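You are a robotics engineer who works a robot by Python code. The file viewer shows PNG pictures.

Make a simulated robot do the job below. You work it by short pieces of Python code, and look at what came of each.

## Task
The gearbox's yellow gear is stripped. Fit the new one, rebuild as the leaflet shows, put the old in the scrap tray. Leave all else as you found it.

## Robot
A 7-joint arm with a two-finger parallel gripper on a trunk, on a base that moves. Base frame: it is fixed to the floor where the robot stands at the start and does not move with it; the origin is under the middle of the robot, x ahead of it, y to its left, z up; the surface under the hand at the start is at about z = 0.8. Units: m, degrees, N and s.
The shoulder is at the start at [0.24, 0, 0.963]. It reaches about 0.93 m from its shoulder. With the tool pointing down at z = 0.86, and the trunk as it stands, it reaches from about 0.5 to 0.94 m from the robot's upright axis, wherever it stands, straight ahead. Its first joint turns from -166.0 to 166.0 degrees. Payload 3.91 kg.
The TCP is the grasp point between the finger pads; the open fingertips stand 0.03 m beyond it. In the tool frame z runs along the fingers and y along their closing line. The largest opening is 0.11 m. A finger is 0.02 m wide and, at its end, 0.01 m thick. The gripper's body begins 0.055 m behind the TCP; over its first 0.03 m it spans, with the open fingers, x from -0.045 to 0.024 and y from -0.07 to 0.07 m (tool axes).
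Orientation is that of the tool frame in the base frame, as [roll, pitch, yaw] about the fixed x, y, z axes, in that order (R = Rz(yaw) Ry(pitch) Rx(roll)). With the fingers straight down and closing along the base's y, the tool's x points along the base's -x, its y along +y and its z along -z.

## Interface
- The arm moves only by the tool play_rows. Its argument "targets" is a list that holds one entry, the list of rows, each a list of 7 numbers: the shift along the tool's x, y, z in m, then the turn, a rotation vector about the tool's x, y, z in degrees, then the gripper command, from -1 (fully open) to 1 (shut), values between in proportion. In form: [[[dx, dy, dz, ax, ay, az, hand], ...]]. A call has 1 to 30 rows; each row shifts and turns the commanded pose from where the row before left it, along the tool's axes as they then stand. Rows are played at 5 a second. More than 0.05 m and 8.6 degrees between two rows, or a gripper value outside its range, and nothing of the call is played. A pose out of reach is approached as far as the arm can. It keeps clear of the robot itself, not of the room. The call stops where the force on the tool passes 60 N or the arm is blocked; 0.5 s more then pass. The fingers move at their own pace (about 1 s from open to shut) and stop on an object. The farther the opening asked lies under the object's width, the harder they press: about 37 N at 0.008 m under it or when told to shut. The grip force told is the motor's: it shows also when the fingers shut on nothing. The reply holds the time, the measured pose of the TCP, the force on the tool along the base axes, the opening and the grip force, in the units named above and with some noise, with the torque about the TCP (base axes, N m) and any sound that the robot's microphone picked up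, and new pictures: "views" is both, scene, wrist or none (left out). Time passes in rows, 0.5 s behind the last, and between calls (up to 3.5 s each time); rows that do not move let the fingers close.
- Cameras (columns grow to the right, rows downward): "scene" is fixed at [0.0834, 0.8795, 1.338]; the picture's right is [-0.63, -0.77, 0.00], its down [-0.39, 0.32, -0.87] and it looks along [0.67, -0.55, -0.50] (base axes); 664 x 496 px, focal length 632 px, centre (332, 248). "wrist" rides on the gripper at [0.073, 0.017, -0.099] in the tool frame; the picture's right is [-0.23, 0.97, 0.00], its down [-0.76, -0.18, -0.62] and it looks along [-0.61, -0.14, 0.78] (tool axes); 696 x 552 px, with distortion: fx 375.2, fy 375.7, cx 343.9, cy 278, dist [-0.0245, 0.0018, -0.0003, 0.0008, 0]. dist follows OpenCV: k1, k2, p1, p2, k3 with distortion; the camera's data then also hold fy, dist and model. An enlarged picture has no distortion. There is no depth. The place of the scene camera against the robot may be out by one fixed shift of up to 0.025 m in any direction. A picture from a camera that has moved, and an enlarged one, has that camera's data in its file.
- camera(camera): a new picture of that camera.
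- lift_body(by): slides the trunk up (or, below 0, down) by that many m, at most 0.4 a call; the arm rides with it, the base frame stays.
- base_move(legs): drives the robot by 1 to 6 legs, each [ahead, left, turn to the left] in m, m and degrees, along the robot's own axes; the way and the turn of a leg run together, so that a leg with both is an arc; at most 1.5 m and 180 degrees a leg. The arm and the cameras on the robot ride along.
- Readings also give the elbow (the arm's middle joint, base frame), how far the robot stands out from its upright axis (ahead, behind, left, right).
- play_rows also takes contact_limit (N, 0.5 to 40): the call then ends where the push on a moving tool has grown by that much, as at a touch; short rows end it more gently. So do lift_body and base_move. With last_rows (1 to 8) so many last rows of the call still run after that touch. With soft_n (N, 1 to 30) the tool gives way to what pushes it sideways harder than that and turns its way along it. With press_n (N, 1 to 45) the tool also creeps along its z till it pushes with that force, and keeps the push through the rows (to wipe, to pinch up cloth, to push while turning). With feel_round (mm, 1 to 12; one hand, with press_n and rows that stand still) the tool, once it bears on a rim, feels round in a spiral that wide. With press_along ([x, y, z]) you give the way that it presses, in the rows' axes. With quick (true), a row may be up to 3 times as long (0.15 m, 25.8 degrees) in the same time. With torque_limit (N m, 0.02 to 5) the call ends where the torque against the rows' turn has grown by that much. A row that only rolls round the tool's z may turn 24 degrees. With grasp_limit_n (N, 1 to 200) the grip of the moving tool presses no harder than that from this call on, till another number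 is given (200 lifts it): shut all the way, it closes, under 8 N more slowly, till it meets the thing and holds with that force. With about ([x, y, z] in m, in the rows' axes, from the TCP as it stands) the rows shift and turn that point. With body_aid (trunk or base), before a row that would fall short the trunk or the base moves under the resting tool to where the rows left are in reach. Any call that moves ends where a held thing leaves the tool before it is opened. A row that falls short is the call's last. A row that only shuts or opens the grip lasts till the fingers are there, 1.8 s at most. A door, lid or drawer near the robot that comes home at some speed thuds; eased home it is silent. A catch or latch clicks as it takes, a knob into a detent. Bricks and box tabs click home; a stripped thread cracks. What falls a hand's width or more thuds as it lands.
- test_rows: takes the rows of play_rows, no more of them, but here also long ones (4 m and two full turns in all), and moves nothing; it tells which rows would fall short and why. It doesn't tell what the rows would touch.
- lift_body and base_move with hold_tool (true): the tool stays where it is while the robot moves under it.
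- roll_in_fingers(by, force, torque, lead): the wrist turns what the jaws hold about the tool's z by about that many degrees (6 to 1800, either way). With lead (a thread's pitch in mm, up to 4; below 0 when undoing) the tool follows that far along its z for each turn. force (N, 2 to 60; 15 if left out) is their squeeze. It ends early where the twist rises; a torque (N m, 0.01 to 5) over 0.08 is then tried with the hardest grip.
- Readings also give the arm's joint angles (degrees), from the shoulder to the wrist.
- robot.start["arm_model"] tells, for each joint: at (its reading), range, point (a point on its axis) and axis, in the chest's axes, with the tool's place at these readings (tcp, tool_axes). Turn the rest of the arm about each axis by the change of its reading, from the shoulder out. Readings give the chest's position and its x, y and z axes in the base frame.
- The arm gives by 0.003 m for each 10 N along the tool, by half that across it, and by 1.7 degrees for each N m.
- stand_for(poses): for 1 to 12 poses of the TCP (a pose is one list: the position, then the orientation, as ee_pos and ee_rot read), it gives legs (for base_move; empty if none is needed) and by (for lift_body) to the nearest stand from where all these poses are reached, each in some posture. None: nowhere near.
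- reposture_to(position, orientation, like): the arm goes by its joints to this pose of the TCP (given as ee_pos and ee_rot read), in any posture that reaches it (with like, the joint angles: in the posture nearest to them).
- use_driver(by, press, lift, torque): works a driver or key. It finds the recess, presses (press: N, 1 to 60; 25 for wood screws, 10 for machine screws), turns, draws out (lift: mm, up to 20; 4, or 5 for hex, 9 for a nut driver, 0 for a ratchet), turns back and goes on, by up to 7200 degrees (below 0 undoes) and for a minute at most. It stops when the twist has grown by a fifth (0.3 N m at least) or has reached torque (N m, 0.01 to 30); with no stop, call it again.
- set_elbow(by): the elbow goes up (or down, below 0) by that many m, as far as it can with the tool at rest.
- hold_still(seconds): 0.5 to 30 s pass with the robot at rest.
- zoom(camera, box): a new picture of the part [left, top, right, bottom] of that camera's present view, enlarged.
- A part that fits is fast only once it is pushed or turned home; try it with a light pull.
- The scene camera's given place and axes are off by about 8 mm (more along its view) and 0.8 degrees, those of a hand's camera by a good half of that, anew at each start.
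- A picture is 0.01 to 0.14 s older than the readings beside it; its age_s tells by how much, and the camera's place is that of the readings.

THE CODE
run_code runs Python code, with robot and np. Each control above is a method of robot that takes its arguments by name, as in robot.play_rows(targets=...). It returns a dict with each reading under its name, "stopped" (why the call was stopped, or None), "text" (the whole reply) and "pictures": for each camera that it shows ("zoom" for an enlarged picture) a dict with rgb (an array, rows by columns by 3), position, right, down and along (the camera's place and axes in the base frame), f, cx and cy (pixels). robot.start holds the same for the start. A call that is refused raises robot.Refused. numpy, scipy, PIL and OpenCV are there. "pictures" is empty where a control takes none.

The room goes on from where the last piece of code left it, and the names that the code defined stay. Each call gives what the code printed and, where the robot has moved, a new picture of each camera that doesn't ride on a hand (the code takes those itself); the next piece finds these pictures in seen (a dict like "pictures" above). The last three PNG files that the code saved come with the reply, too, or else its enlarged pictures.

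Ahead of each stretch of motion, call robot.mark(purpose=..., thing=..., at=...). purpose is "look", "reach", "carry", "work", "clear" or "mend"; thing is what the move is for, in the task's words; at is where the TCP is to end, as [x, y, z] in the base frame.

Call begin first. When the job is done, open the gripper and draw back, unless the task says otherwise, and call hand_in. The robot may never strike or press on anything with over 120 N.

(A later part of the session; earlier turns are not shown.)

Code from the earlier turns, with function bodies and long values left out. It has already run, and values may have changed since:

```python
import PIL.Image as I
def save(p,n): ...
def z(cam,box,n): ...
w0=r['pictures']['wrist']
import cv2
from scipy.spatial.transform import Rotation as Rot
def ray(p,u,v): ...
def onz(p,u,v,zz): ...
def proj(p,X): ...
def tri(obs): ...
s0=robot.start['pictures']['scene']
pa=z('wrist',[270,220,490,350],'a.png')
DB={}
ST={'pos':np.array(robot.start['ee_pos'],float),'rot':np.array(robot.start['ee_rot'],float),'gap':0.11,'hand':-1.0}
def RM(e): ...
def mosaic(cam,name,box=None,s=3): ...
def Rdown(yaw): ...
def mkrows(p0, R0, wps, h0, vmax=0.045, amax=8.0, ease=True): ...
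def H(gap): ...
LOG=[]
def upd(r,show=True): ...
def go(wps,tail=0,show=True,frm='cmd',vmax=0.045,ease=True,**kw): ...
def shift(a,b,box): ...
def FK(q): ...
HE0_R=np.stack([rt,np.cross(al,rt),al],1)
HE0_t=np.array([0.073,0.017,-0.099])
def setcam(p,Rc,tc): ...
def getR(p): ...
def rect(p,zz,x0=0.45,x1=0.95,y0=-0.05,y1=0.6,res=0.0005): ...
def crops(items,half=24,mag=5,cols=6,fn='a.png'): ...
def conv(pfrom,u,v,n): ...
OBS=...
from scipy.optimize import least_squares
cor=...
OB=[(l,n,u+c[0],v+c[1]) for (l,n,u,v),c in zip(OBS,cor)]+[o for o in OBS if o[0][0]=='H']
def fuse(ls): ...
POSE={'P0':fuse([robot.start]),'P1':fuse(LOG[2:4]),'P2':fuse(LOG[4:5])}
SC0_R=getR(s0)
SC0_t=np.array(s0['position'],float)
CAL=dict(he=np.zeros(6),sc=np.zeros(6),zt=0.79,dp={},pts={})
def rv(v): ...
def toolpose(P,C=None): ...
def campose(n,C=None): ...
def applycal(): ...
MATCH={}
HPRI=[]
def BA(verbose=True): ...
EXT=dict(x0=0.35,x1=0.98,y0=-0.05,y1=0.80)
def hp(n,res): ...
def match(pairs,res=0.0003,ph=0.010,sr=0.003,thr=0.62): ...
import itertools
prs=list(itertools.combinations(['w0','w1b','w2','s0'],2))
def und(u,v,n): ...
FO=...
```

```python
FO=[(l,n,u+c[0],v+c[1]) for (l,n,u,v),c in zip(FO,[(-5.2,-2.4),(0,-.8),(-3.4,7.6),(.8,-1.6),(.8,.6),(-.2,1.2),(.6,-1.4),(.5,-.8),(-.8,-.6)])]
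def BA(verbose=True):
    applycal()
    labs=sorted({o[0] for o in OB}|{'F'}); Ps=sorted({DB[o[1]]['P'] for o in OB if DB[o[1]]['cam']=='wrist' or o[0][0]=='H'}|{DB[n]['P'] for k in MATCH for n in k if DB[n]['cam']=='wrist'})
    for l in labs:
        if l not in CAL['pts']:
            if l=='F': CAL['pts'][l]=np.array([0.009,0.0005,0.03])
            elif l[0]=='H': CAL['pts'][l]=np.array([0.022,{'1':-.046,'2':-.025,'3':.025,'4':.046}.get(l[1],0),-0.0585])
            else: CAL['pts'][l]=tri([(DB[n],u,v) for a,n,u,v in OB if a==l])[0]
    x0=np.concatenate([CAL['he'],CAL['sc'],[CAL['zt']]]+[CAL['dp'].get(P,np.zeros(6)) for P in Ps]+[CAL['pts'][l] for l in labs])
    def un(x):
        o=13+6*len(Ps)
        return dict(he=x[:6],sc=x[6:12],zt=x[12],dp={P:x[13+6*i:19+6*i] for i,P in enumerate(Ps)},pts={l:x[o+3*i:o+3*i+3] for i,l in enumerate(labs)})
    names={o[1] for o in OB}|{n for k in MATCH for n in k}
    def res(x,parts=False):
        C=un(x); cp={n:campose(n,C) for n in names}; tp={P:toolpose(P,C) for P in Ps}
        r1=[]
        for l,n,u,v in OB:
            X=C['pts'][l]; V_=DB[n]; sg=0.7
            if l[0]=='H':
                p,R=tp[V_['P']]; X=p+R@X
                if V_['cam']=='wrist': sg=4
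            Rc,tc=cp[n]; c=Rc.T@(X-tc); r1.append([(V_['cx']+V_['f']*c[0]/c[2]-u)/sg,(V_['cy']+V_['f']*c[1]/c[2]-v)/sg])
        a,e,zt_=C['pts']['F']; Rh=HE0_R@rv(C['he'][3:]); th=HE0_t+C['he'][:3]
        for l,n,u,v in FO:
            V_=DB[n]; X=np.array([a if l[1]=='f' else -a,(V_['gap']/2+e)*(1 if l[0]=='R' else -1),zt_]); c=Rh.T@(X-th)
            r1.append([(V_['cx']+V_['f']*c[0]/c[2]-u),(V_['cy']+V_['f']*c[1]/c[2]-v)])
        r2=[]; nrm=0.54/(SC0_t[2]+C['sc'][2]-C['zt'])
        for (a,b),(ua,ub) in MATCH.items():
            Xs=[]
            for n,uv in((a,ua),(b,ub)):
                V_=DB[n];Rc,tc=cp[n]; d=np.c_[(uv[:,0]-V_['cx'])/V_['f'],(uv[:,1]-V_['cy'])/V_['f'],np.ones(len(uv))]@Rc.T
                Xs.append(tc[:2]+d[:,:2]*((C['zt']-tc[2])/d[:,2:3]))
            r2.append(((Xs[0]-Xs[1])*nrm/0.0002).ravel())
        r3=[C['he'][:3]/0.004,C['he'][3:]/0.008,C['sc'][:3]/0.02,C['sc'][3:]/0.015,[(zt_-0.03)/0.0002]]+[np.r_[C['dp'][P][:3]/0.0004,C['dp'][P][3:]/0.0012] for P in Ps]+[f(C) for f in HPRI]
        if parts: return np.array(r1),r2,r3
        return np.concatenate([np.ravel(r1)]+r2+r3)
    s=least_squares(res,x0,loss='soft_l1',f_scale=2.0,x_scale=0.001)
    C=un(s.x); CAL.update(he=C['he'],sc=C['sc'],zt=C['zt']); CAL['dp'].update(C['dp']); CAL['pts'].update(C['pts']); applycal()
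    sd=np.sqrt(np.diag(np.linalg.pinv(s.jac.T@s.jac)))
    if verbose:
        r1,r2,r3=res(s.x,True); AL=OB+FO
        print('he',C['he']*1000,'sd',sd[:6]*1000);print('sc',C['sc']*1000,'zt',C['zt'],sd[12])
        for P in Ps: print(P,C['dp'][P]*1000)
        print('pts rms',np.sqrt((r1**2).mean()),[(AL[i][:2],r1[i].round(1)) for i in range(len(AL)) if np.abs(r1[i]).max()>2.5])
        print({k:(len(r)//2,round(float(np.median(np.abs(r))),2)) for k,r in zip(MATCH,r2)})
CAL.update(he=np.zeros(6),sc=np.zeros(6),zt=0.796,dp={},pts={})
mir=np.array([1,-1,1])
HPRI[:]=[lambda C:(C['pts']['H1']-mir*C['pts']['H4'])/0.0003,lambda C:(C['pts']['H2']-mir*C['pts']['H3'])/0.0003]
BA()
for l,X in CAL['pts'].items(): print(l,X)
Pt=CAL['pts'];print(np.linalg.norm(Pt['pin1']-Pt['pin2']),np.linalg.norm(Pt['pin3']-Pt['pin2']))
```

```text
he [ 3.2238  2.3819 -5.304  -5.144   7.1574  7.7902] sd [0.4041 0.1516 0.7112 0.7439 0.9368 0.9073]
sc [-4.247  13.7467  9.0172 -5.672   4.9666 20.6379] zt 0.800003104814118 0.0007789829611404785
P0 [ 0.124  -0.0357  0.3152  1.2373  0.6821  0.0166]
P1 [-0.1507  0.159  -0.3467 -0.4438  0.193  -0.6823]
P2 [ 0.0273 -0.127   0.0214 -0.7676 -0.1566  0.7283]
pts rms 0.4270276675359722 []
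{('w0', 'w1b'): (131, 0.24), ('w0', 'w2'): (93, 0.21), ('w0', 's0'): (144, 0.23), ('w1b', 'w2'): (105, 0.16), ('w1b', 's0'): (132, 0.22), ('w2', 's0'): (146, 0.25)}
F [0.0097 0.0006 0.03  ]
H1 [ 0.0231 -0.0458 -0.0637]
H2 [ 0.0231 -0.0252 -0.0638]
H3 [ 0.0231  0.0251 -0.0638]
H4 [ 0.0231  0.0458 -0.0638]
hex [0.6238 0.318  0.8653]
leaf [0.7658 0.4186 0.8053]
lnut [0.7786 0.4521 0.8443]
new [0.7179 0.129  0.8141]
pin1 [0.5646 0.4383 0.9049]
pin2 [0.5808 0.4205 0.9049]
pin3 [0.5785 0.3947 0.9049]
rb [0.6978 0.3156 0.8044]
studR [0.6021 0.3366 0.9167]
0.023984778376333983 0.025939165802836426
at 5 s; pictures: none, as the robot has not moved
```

```python
from scipy.ndimage import map_coordinates
def circ(c,r,n=120,a0=0,a1=360):
    a=np.radians(np.linspace(a0,a1,n)); return np.array(c,float)+r*np.c_[np.cos(a),np.sin(a),0*a]
def overlay(n,ctr,half,curves,mag=3,gain=1.0,hv=None):
    p=DB[n]; u,v=proj(p,ctr); hv=hv or half; S=(int(2*half*mag),int(2*hv*mag))
    M=np.array([[mag,0,S[0]/2-mag*u],[0,mag,S[1]/2-mag*v]],float)
    im=np.clip(cv2.warpAffine(p['rgb'],M,S,flags=cv2.INTER_CUBIC)*float(gain),0,255).astype(np.uint8)
    cols=[(255,0,0),(0,255,255),(255,0,255),(0,255,0),(255,255,0),(80,80,255)]
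    for i,cv in enumerate(curves):
        for q in np.atleast_2d(proj(p,cv))@M[:,:2].T+M[:,2]: cv2.circle(im,(int(round(q[0]*8)),int(round(q[1]*8))),6,cols[i%6],-1,cv2.LINE_AA,3)
    return im
def show(ims,fn='a.png'):
    h=max(i.shape[0] for i in ims); I.fromarray(np.hstack([np.pad(i,((0,h-i.shape[0]),(0,0),(0,0))) for i in ims])).save(fn)
def edges(n,c,r,arc=(0,360),sr=6,N=120):
    p=DB[n]; uv=proj(p,circ(c,r,N,*arc)); t=np.gradient(uv,axis=0); nn=np.c_[t[:,1],-t[:,0]]; nn/=np.linalg.norm(nn,axis=1)[:,None]
    s=np.arange(-sr,sr+.01,0.25); Q=uv[:,None]+s[None,:,None]*nn[:,None]
    if 'bl' not in p: p['bl']=cv2.GaussianBlur(p['rgb'],(0,0),0.8)
    val=np.stack([map_coordinates(p['bl'][...,k],[Q[...,1],Q[...,0]],order=1,output=float) for k in range(3)],-1)
    g=np.linalg.norm(val[:,4:]-val[:,:-4],axis=2); g=cv2.GaussianBlur(g,(9,1),2); j=g.argmax(1); ok=(g.max(1)>4)&(j>0)&(j<g.shape[1]-1)
    return (uv+s[j+2][:,None]*nn)[ok]
def bp(n,uv,zz):
    p=DB[n]; uv=np.atleast_2d(uv).astype(float); d=np.c_[(uv[:,0]-p['cx'])/p['f'],(uv[:,1]-p['cy'])/p['f'],np.ones(len(uv))]@getR(p).T
    return p['position']+d*((zz-p['position'][2])/d[:,2:3])
def fitcirc(views,c,r,fixz=False,fixr=False,srs=(8,4,3)):
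    x=np.r_[c,r].astype(float); x00=x.copy()
    for sr in srs:
        E=[(n,edges(n,x[:3],x[3],arc,sr)) for n,arc in views]
        def res(x): return np.concatenate([(np.linalg.norm(bp(n,e,x[2])[:,:2]-x[:2],axis=1)-x[3])*1e4 for n,e in E]+[[(x[2]-x00[2])*1e8*fixz,(x[3]-x00[3])*1e8*fixr]])
        s=least_squares(res,x,loss='soft_l1',x_scale=0.001); x=s.x
    print('circle',x*1000,'med',np.median(np.abs(s.fun))/10); return x
A=(0,360)
X,_=tri([(DB['w2'],693*1.5,319*1.5),(DB['w1b'],999*1.5-2,208*1.5),(DB['s0g'],568,148)]);print(X,_)
WH=fitcirc([('w2',(200,380)),('w1b',(-70,90)),('s0g',(230,400))],X,0.0195)
X,_=tri([(DB['w2'],702*1.5,427*1.5),(DB['w1b'],893*1.5-2,322*1.5),(DB['s0g'],662,126)]);print(X,_)
NR=fitcirc([('w2',(200,380)),('w1b',(10,60)),('s0g',(170,350))],X,0.0122)
NRh=fitcirc([('w2',A),('w1b',A),('s0g',(170,350))],X,0.0036,srs=(3,2))
X=bp('s0g',[317,445],NR[2])[0]
NL=fitcirc([('s0g',A)],X,0.0122,fixz=True)
cv=[circ(WH[:3],WH[3]),circ(WH[:3]-[0,0,0.008],WH[3]),circ(NR[:3],NR[3]),circ(NR[:3]-[0,0,0.01],NR[3]),circ(NL[:3],NL[3]),circ([*WH[:2],0.911],0.0105)]
show([overlay('s0g',WH[:3]-[0,0,0.01],170,cv,3),overlay('w2',WH[:3]-[0,0.01,0],200,cv,2.4)])
```

```text
[0.5951 0.3741 0.9302] [0.0006076387789462733, 0.0005752778464018265, 0.0003769151914092957]
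circle [595.8846 372.8407 930.579   19.6893] med 0.04932487289657089
[0.6021 0.3367 0.9191] [0.00020967421204655439, 0.00016423631433222388, 0.00025838663117911797]
circle [601.9848 336.6784 919.499   12.3301] med 0.1055630708497648
circle [602.0189 336.8592 918.8774   3.4726] med 0.05761098387791451
circle [555.9955 481.6074 919.499   12.538 ] med 0.07912286620640266
at 5 s; pictures: a.png
```

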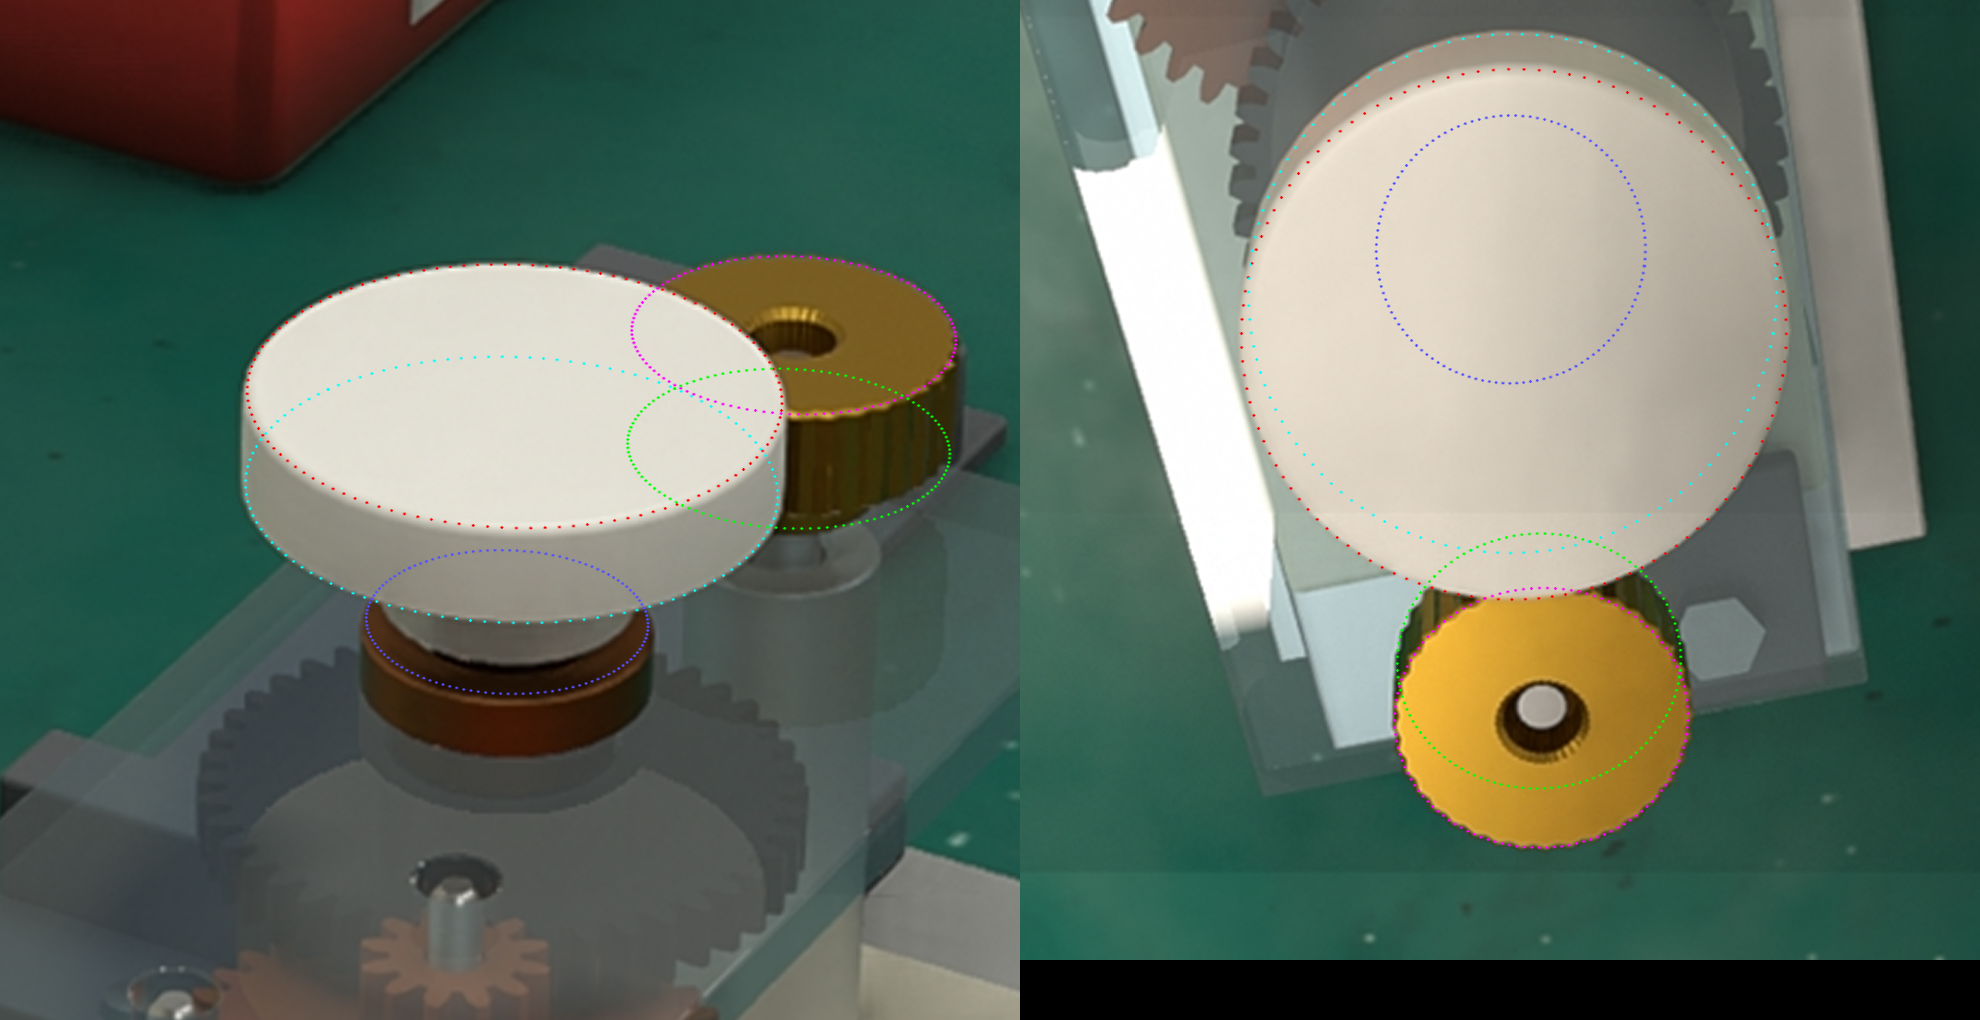

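```python
def chain(p,R,rows):
    for r_ in rows: p=p+R@np.array(r_[:3]); R=R@rv(np.radians(r_[3:6]))
    return p,R
def eul(R):
    e=Rot.from_matrix(R).as_euler('xyz',degrees=True); e[0]=e[0]%360-180; return e.round(2)
p,R=toolpose('P0'); print('P0',p,eul(R))
p,R=chain(p,R,mkrows(robot.start['ee_pos'],RM(robot.start['ee_rot']),[([0.55,0.30,1.025],Rdown(143),0)],0)); print(p,eul(R),toolpose('P1')[0],eul(toolpose('P1')[1]))
p,R=chain(p,R,mkrows(LOG[3]['ee_pos'],RM(LOG[3]['ee_rot']),[([0.592,0.370,1.015],Rdown(108.9),0)],0)); print(p,eul(R),toolpose('P2')[0],eul(toolpose('P2')[1]))
ST['cp']=(p+toolpose('P2')[0])/2; ST['cR']=Rot.from_matrix([R,toolpose('P2')[1]]).mean().as_matrix()
Y=107.6; RW=Rdown(Y); U=RW[:,0].copy(); V=RW[:,1].copy(); Z=np.array([0,0,1.]); C0=np.r_[(NL[:2]+NR[:2])/2,0]
def uv(u,v,z=0): return C0+u*U+v*V+z*Z
def touv(X): d=np.array(X)[...,:3]-C0; return np.stack([d@U,d@V,d[...,2]],-1)*1000
def brief(r):
    p,R=fuse([r]); f=np.array(r.get('mean force',r['force'])); t=np.array(r['ft_torque'])
    extra=[l for l in r['text'].split('\n') if l.split(':')[0] not in('time','ee_pos','ee_rot','force','mean force','ft_torque','finger_gap','grip_force','joint angles','elbow','trunk travel left (down, up)','robot x, y, heading','stands out','chest position','chest axes',"joints allow a turn about the tool's z of")]
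    print(f"t{r['time']} uvz",touv(p).round(1),'rot',eul(R),'cmd',touv(ST['cp']).round(1),'F',np.array([f@U,f@V,f[2]]).round(1),'T',np.array([t@U,t@V,t[2]]).round(2),'gap',r['finger_gap'],'grip',r['grip_force'],'trunk',r['trunk travel left (down, up)'][0],extra)
def play(rows,**kw):
    r=robot.play_rows(targets=[rows],**kw); upd(r,False); ST['hand']=rows[-1][6]
    if r['stopped'] or 'press_n' in kw or 'soft_n' in kw:
        p,R=fuse([r]); ST['cp']=p; ST['cR']=R
    else: ST['cp'],ST['cR']=chain(ST['cp'],ST['cR'],rows)
    brief(r); return r
def go(wps,tail=0,vmax=0.045,ease=True,pre=None,**kw):
    rows=(pre or [])+mkrows(ST['cp'],ST['cR'],wps,ST['hand'],vmax=vmax,ease=ease)
    return play(rows+[[0,0,0,0,0,0,rows[-1][6]]]*tail,**kw)
RES=0.0003; REF={'s':0,'w':0}
def addref(n,w=1.0):
    g,m=hp(n,RES); REF['s']=REF['s']+g*m*w; REF['w']=REF['w']+m*np.float32(w)
for n,w in(('w0',1),('w1b',1),('w2',1),('s0',0.5)): addref(n,w)
def locate(name,add=False,s=3):
    mosaic('wrist',name,[0,0,696,400],s); P='P'+name; DB[name]['P']=P; POSE[P]=fuse([LOG[-1]]); CAL['dp'][P]=np.zeros(6); ST['P']=P
    return reloc(name,add)
def reloc(name,add=False):
    P=DB[name]['P']; ga=(REF['s']/np.maximum(REF['w'],1e-3)).astype(np.float32); ma=(REF['w']>0).astype(np.uint8)
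    for sr in(0.004,0.001):
        setcam(DB[name],*campose(name)); gb,mb=hp(name,RES); h=int(0.009/RES); s=int(sr/RES)
        ok=cv2.erode(ma&mb,np.ones((2*h+1,)*2,np.uint8));A=[];B=[]
        for i in range(h+s,ga.shape[0]-h-s,h):
            for j in range(h+s,ga.shape[1]-h-s,h):
                if not ok[i,j]: continue
                c=cv2.matchTemplate(gb[i-h-s:i+h+s+1,j-h-s:j+h+s+1],ga[i-h:i+h+1,j-h:j+h+1],cv2.TM_CCOEFF_NORMED); _,mx,_,(x,y)=cv2.minMaxLoc(c)
                if mx<0.6 or not(0<x<2*s and 0<y<2*s): continue
                dx=(c[y,x-1]-c[y,x+1])/(2*(c[y,x-1]-2*mx+c[y,x+1])); dy=(c[y-1,x]-c[y+1,x])/(2*(c[y-1,x]-2*mx+c[y+1,x]))
                A.append([EXT['x1']-i*RES,EXT['y1']-j*RES,CAL['zt']]); B.append([EXT['x1']-(i+y+dy-s)*RES,EXT['y1']-(j+x+dx-s)*RES,CAL['zt']])
        if len(A)<6: print('few matches',len(A)); return toolpose(P)
        A=np.array(A); ub=proj(DB[name],np.array(B))
        def res(d):
            CAL['dp'][P]=d; setcam(DB[name],*campose(name)); return np.r_[((proj(DB[name],A)-ub)/0.6).ravel(),d[:3]/0.0006,d[3:]/0.0015]
        so=least_squares(res,CAL['dp'][P].copy(),loss='soft_l1',x_scale=0.001); res(so.x)
    p,R=toolpose(P); print(name,'n',len(A),'med',round(float(np.median(np.abs(so.fun))),2),'vis-read',(so.x*1000).round(1),'TCP',touv(p).round(2),'tip',touv(p+0.03*R[:,2]).round(2),'rot',eul(R))
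    if add: addref(name)
    return p,R
print('wheel',touv(WH),'NR',touv(NR),'NL',touv(NL),[touv(Pt[k]) for k in('pin1','pin2','pin3')])
tgt=np.r_[WH[:2],0.949]
robot.mark(purpose='reach',thing='wheel',at=list(tgt))
r=go([(tgt+[0,0,0.025],RW,H(0.056)),(tgt,RW,H(0.056),0.02)],vmax=0.03)
p,R=locate('w3'); I.fromarray(DB['w3']['rgb']).resize((1392,800)).save('a.png')
def smos(name,X,hw=55,hh=41,s=6):
    u,v=proj(dict(position=campose('s0')[1],right=DB['s0']['right'],down=DB['s0']['down'],along=DB['s0']['along'],f=632,cx=332,cy=248),X)
    m=mosaic('scene',name,[int(u-hw),int(v-hh),int(u-hw)+2*hw,int(v-hh)+2*hh],s); m['P']=ST['P']; setcam(m,*campose(name)); return m
m=smos('s3',p+[0,0,0.01],55,75); save(m,'b.png')
```

```text
P0 [0.5095 0.2218 1.0267] [  -0.01   -0.02 -179.99]
[0.5503 0.3001 1.0261] [ -0.07  -0.08 143.01] [0.5509 0.3002 1.0251] [ -0.08   0.07 143.26]
[0.5907 0.3702 1.0166] [  0.13  -0.14 108.61] [0.5916 0.3697 1.0164] [  0.26   0.01 108.69]
wheel [-39.7113   5.1269 930.579 ] NR [-76.0254   0.0072 919.499 ] NL [ 76.0254  -0.0072 919.499 ] [array([ 32.1037,  -4.9157, 904.9498]), array([ 10.3274,   5.1369, 904.8555]), array([-13.6199,  -4.8314, 904.8988])]
t6.7 uvz [-40.    4.1 948.6] rot [  0.08  -0.1  107.54] cmd [-39.7   5.1 949. ] F [-0.3  0.1  0. ] T [ 0.01  0.01 -0.01] gap 0.056 grip 0.0 trunk -0.478 []
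w3 n 327 med 0.24 vis-read [-0.1  0.4  0.8 -0.1 -0.9  1.2] TCP [-39.58   4.09 949.36] tip [-39.54   4.07 919.36] rot [  0.04  -0.08 107.61]
at 7 s; pictures: scene, a.png, b.png
```

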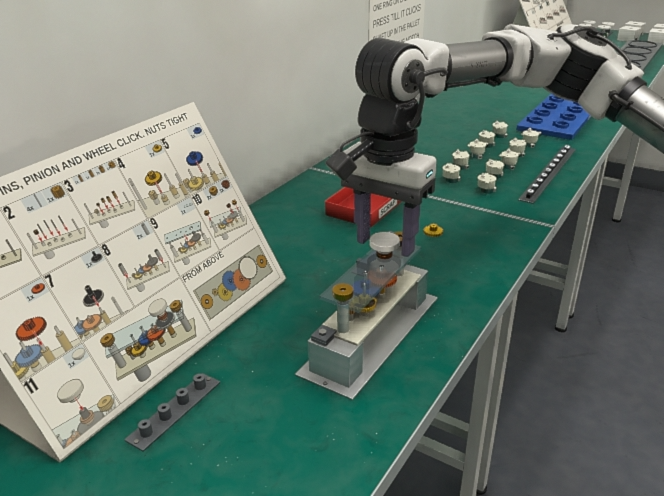

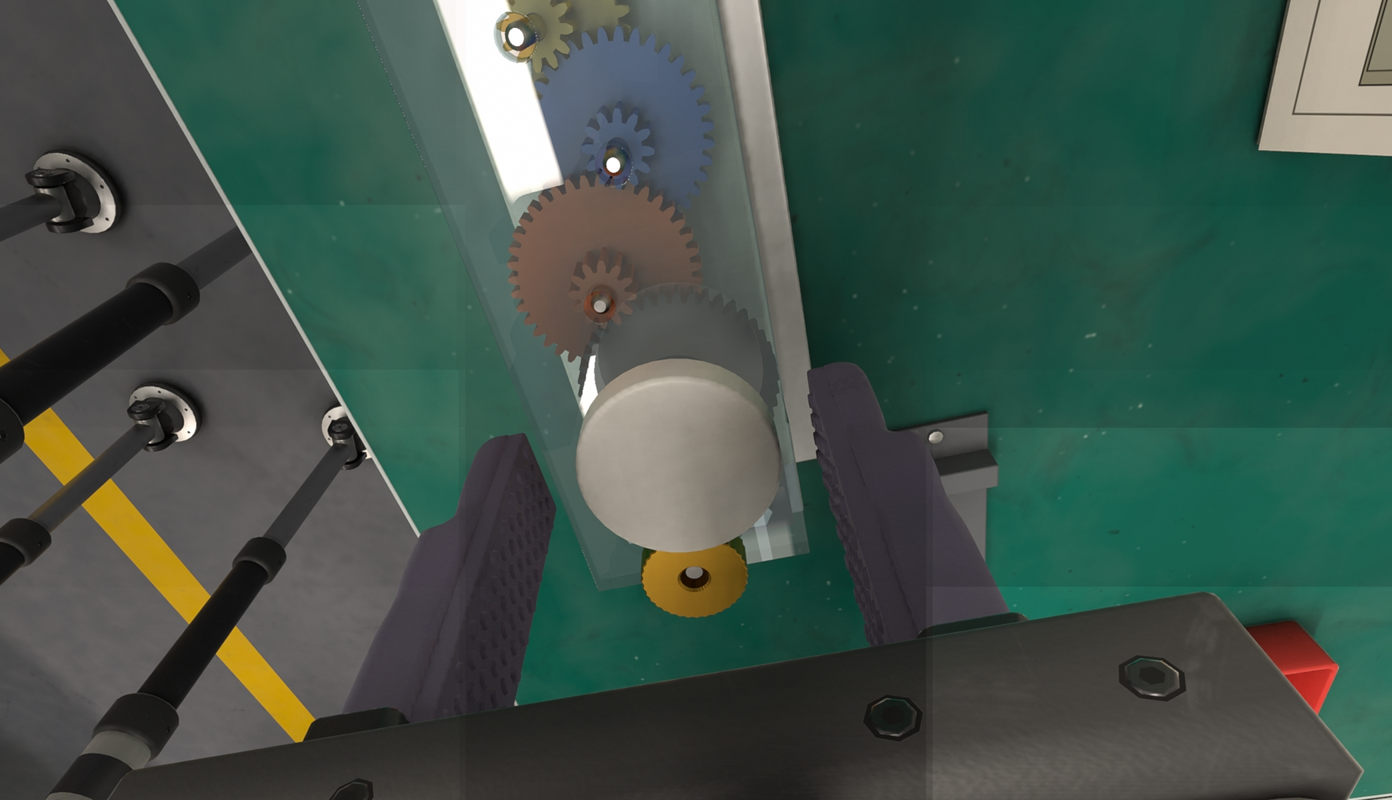

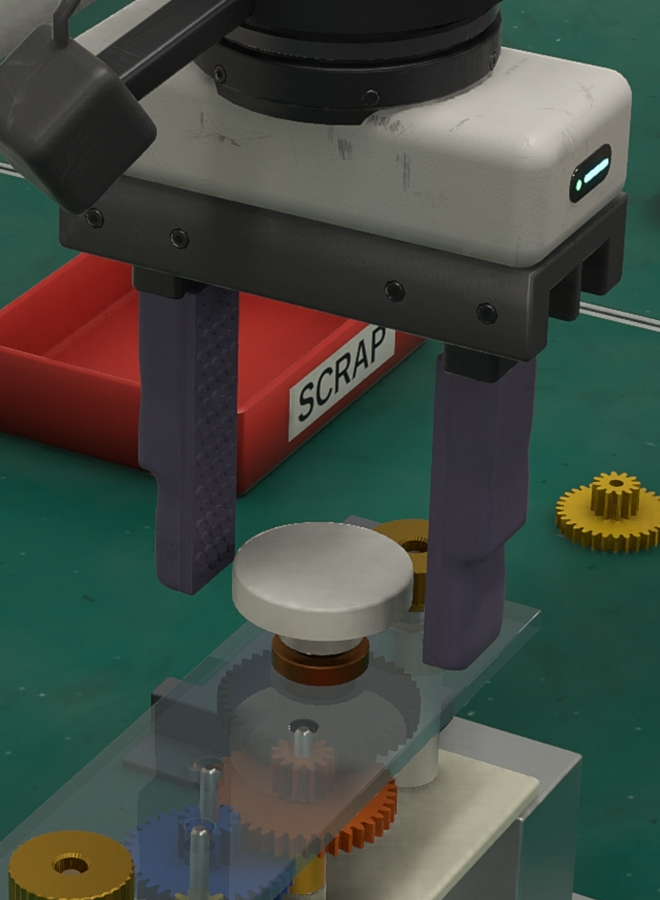

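```python
def blob(n,u,v,rad=14,bright=True):
    g=cv2.cvtColor(DB[n]['rgb'],cv2.COLOR_RGB2GRAY); u0,v0=int(round(u)),int(round(v)); a=g[v0-rad:v0+rad+1,u0-rad:u0+rad+1].astype(np.float32)
    a=cv2.resize(a,None,fx=4,fy=4,interpolation=cv2.INTER_CUBIC); c=a.shape[0]//2; cen=a[c-4:c+4,c-4:c+4].mean()
    bg=np.percentile(a,35 if bright else 65); m=((a>(cen*.6+bg*.4)) if bright else (a<(cen*.5+bg*.5))).astype(np.uint8)
    _,lab=cv2.connectedComponents(m); yy,xx=np.nonzero(lab==lab[c,c]); return u0-rad+(xx.mean()+.5)/4-.5,v0-rad+(yy.mean()+.5)/4-.5
new=[]
for l in('pin1','pin2','pin3','rb'):
    q=proj(DB['w3'],Pt[l]); b=blob('w3',*q,rad=18); new.append((l,'w3',*b)); print(l,np.array(b)-q)
for l,q0 in zip(('H1','H2','H3','H4'),((486.5,313.5),(394.5,290.5),(179.5,238.5),(94.5,217.5))):
    q=proj(DB['s3'],p+R@Pt[l]); print(l,q); new.append((l,'s3',*q0))
new.append(('leaf','w3',*proj(DB['w3'],Pt['leaf'])))
crops(new,cols=5)
```

```text
pin1 [ 0.7436 -1.1006]
pin2 [-0.0429 -0.504 ]
pin3 [-0.1481 -0.2361]
rb [-0.484  -0.3343]
H1 [485.8022 314.3097]
H2 [393.8301 291.6931]
H3 [178.7348 239.2082]
H4 [ 93.9161 218.2932]
at 7 s; pictures: a.png
```

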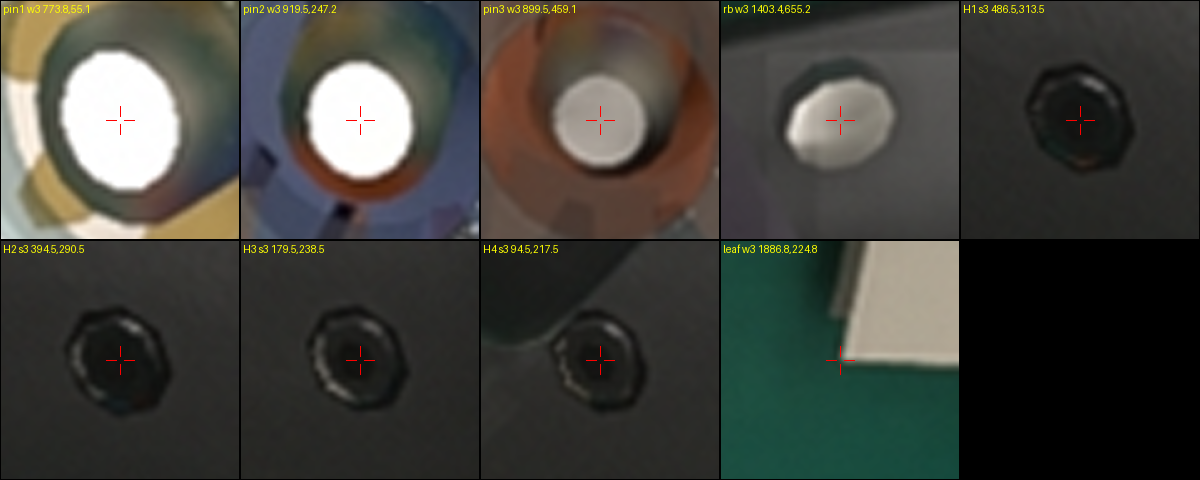

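```python
addref('w3')
def sync(p,R): ST['cp']=np.array(p,float).copy(); ST['cR']=R.copy()
def row(d=(0,0,0),a=(0,0,0),h=None): return [*map(float,d),*map(float,a),float(ST['hand'] if h is None else h)]
sync(p,R)
tgt=uv(-0.0398,0.0051,0.949)
r=play(mkrows(ST['cp'],ST['cR'],[(tgt,RW,H(0.046))],0)+[row(h=1)])
p,R=locate('w4')
m=smos('s4',p+[0,0,-0.025],55,41)
x=fitcirc([('w4',(200,380)),('s4',(230,330))],WH[:3],WH[3],fixr=True); print(touv(x))
show([overlay('s4',WH[:3]-[0,0,0.01],170,[],2.5),overlay('w4',WH[:3],280,[],1.5)])
```

```text
t7.9 uvz [-40.    5.2 949.1] rot [  0.03  -0.14 107.55] cmd [-39.8   5.1 949. ] F [ 0.5 -0.5  0.4] T [0.01 0.03 0.03] gap 0.038 grip 36.7 trunk -0.478 []
w4 n 387 med 0.21 vis-read [ 0.4  0.2  0.5 -0.4 -0.4  1.1] TCP [-39.92   5.65 949.59] tip [-39.86   5.65 919.59] rot [  0.01  -0.12 107.61]
circle [596.2918 373.0994 930.6956  19.6893] med 0.04357509122093761
[-39.5878   5.5933 930.6956]
at 8 s; pictures: scene, a.png
```

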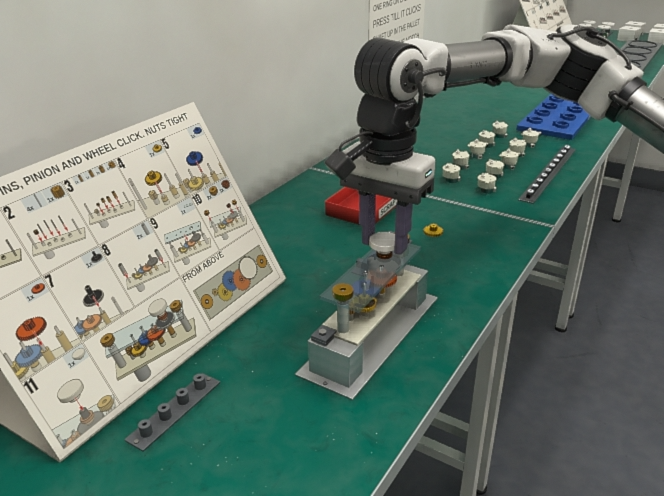

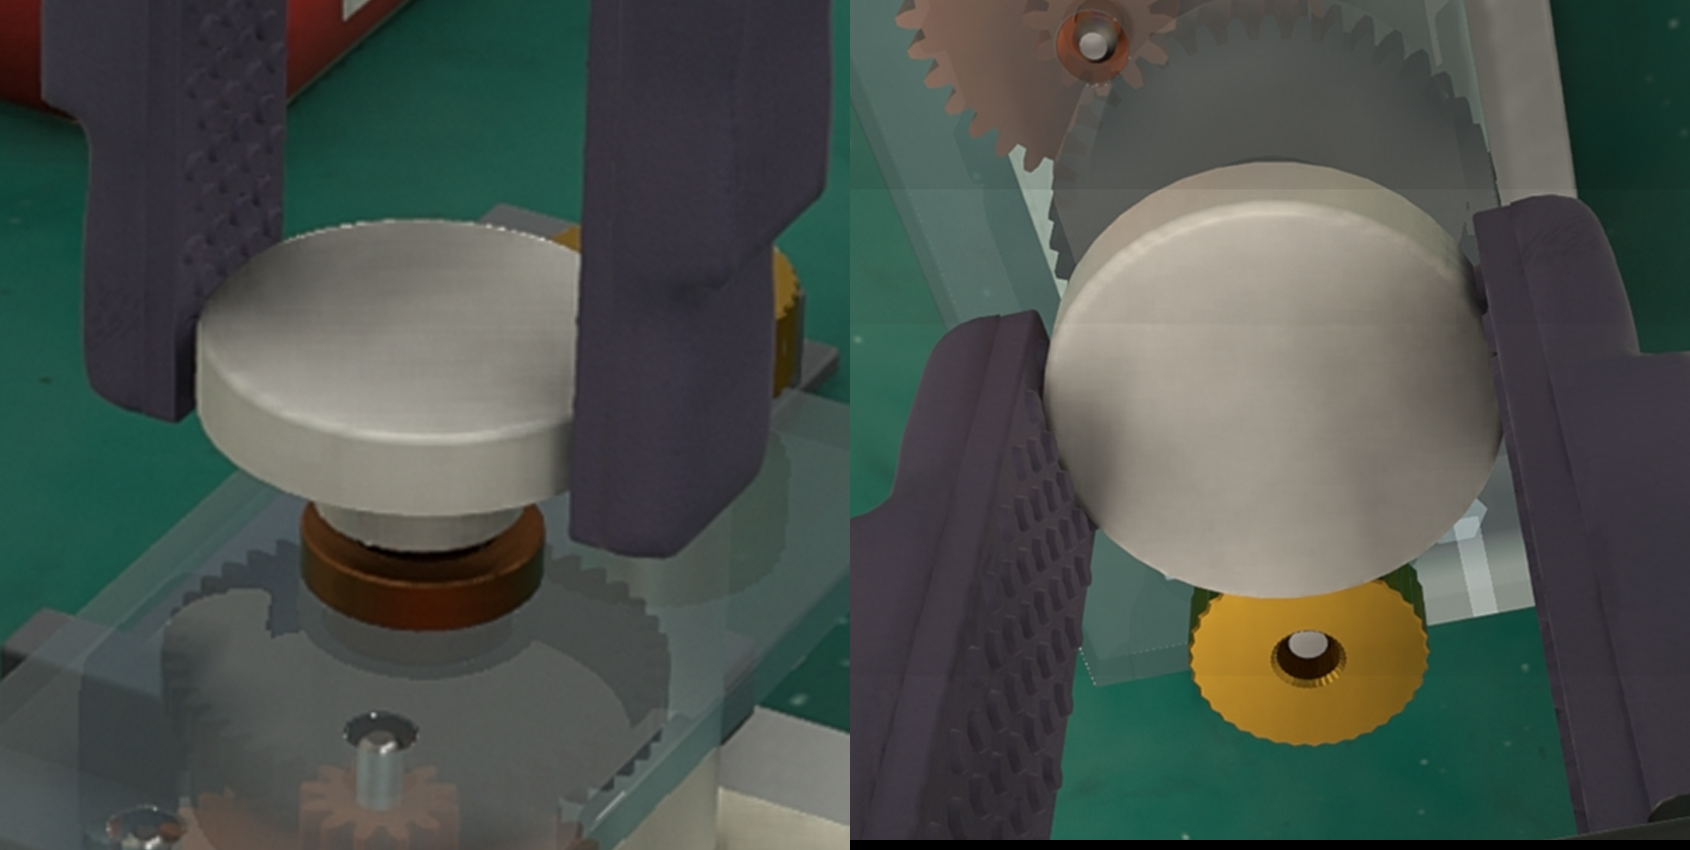

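```python
sync(uv(-0.03987,0.0054,0.9493),RW)
tgt=uv(-0.0398,0.0051,0.979)
robot.mark(purpose='work',thing='wheel',at=list(tgt))
r=go([(tgt,RW,1)],vmax=0.005,contact_limit=38)
p,R=locate('w5')
m=smos('s5',uv(-0.04,0.005,0.925),55,50)
show([overlay('s5',uv(-0.04,0.005,0.925),200,[],2.2),overlay('w5',p+0.02*R[:,2],300,[],1.5)])
```

```text
t9.8 uvz [-39.4   5.4 977.2] rot [  0.02  -0.12 107.56] cmd [-39.8   5.1 979. ] F [ 0.2  1.5 -0.5] T [ 0.   -0.01  0.01] gap 0.038 grip 36.5 trunk -0.478 ['heard: pop']
w5 n 459 med 0.21 vis-read [-0.1 -0.1  0.8  0.   0.1  1. ] TCP [-39.45   5.25 977.95] tip [-39.38   5.24 947.95] rot [  0.02  -0.12 107.62]
at 10 s; pictures: scene, a.png
```

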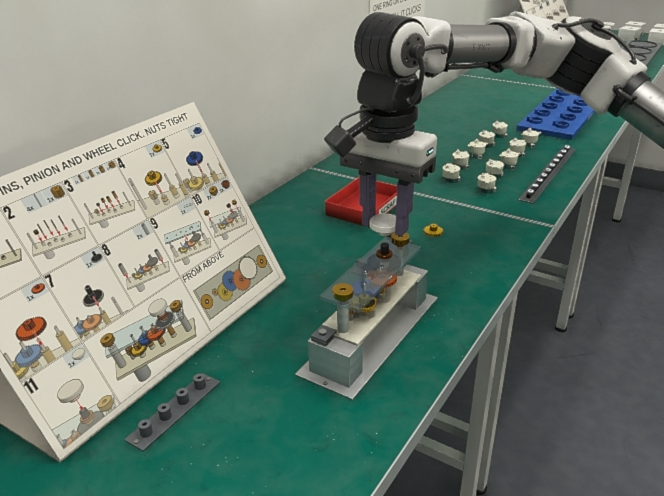

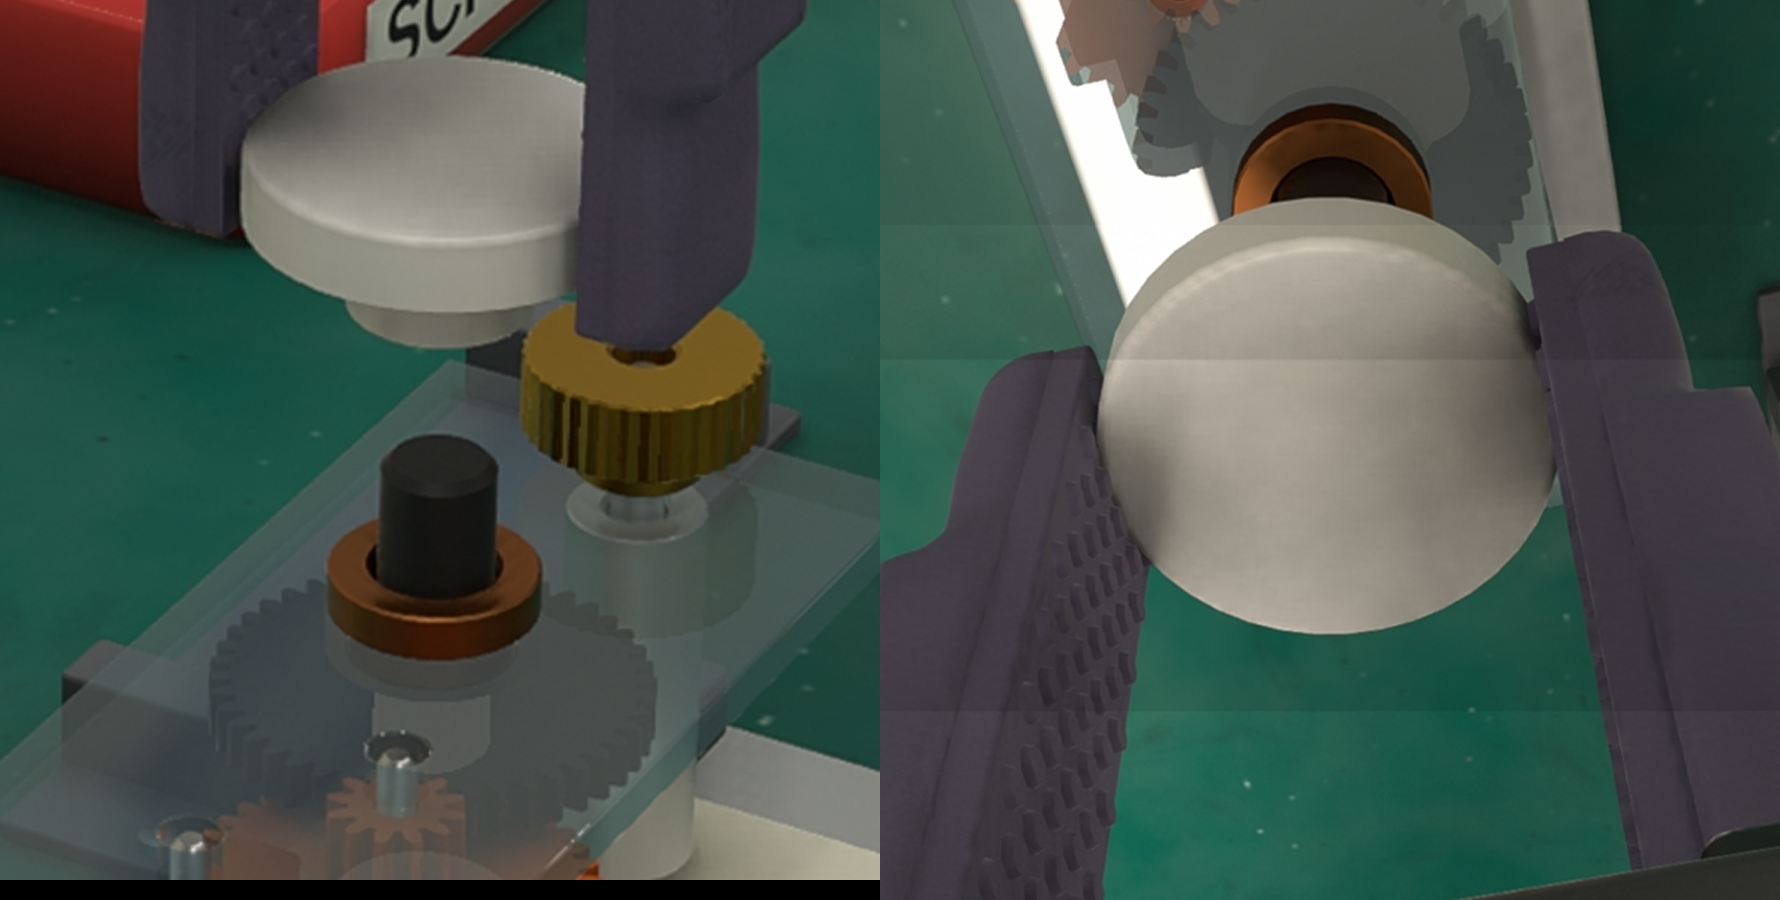

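```python
W5=fitcirc([('w5',(200,380)),('s5',(250,380))],p+0.0189*R[:,2],WH[3],fixr=True); print('wheel in tool',R.T@(W5[:3]-p)*1000)
c=W5[:3]; a4=uv(-0.0398,0.0051)
cv=[circ(c,WH[3]),circ(c-[0,0,0.018],0.0095,60),circ(a4+Z*0.9215,0.006,40),circ(a4+Z*0.910,0.011,60),circ(a4+Z*0.906,0.011,60),circ(uv(-0.076,0,0.906),0.007,40),circ(uv(-0.076,0,0.901),0.0075,40),circ(uv(-0.076,0,0.909),0.0127,60),circ(a4+Z*0.8945,0.023),circ(a4+Z*0.8995,0.009,60)]
show([overlay('s5',uv(-0.04,0.005,0.922),190,cv,4)])
# cover rest, tray, leaflet
for l,o in dict(r1a=[(DB['w0'],*conv(pa,587,278,'w0'))],).items(): pass
for l,q in dict(a=(244,307),b=(603,149),c=(641,228)).items(): print(l,touv(bp('w0',conv(pa,*q,'w0'),0.803)))
print('bar corner',[ (touv(X),e) for X,e in [tri([(DB['w0'],*conv(pa,608,270,'w0')),(DB['w3'],997*1.5,483*1.5)])]])
for l,q in dict(a=(902,207),b=(1083,254),c=(1212,150),d=(1038,108)).items(): print('tray top',l,touv(bp('s0',q,0.83)))
print('tray bottom',touv(bp('s0',[(903,260),(1083,308)],0.8)))
print('fixture',touv(bp('s0',[(782,896),(1010,994),(1348,591)],0.803)))
print('pegs',touv(bp('s0',[(99,1160),(172,1201),(480,928),(413,894)],0.803)))
print('leaf',touv(Pt['leaf']),touv(Pt['lnut']),touv(bp('s0',[(2,1112)],0.805)),'new',touv(Pt['new']))
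```

```text
circle [595.7505 373.1724 958.8126  19.6893] med 0.08449807452329955
wheel in tool [ 0.0537 -0.1413 19.1408]
a [[-258.2831   63.5231  803.    ]]
b [[-120.1855   65.1969  803.    ]]
c [[-120.1597  104.1891  803.    ]]
bar corner [(array([-136.4744,  100.4575,  822.5982]), [0.0018291767195083876, 0.0018291767195084973])]
tray top a [[-264.6285  245.4193  830.    ]]
tray top b [[-265.7314  150.571   830.    ]]
tray top c [[-392.0836  150.2148  830.    ]]
tray top d [[-392.6599  247.0203  830.    ]]
tray bottom [[-268.5714  248.1205  800.    ]
 [-270.319   152.5877  800.    ]]
fixture [[ 124.3465   41.7543  803.    ]
 [ 124.4076  -42.3555  803.    ]
 [-122.8027  -42.6439  803.    ]]
pegs [[314.2565 143.587  803.    ]
 [313.9719 114.7797 803.    ]
 [185.5956 114.3365 803.    ]
 [184.6596 143.1335 803.    ]]
leaf [-47.4268 180.9208 805.2632] [-19.39   203.2294 844.251 ] [[317.4364 179.7084 805.    ]] new [-309.0205   47.6876  814.0886]
at 10 s; pictures: a.png
```

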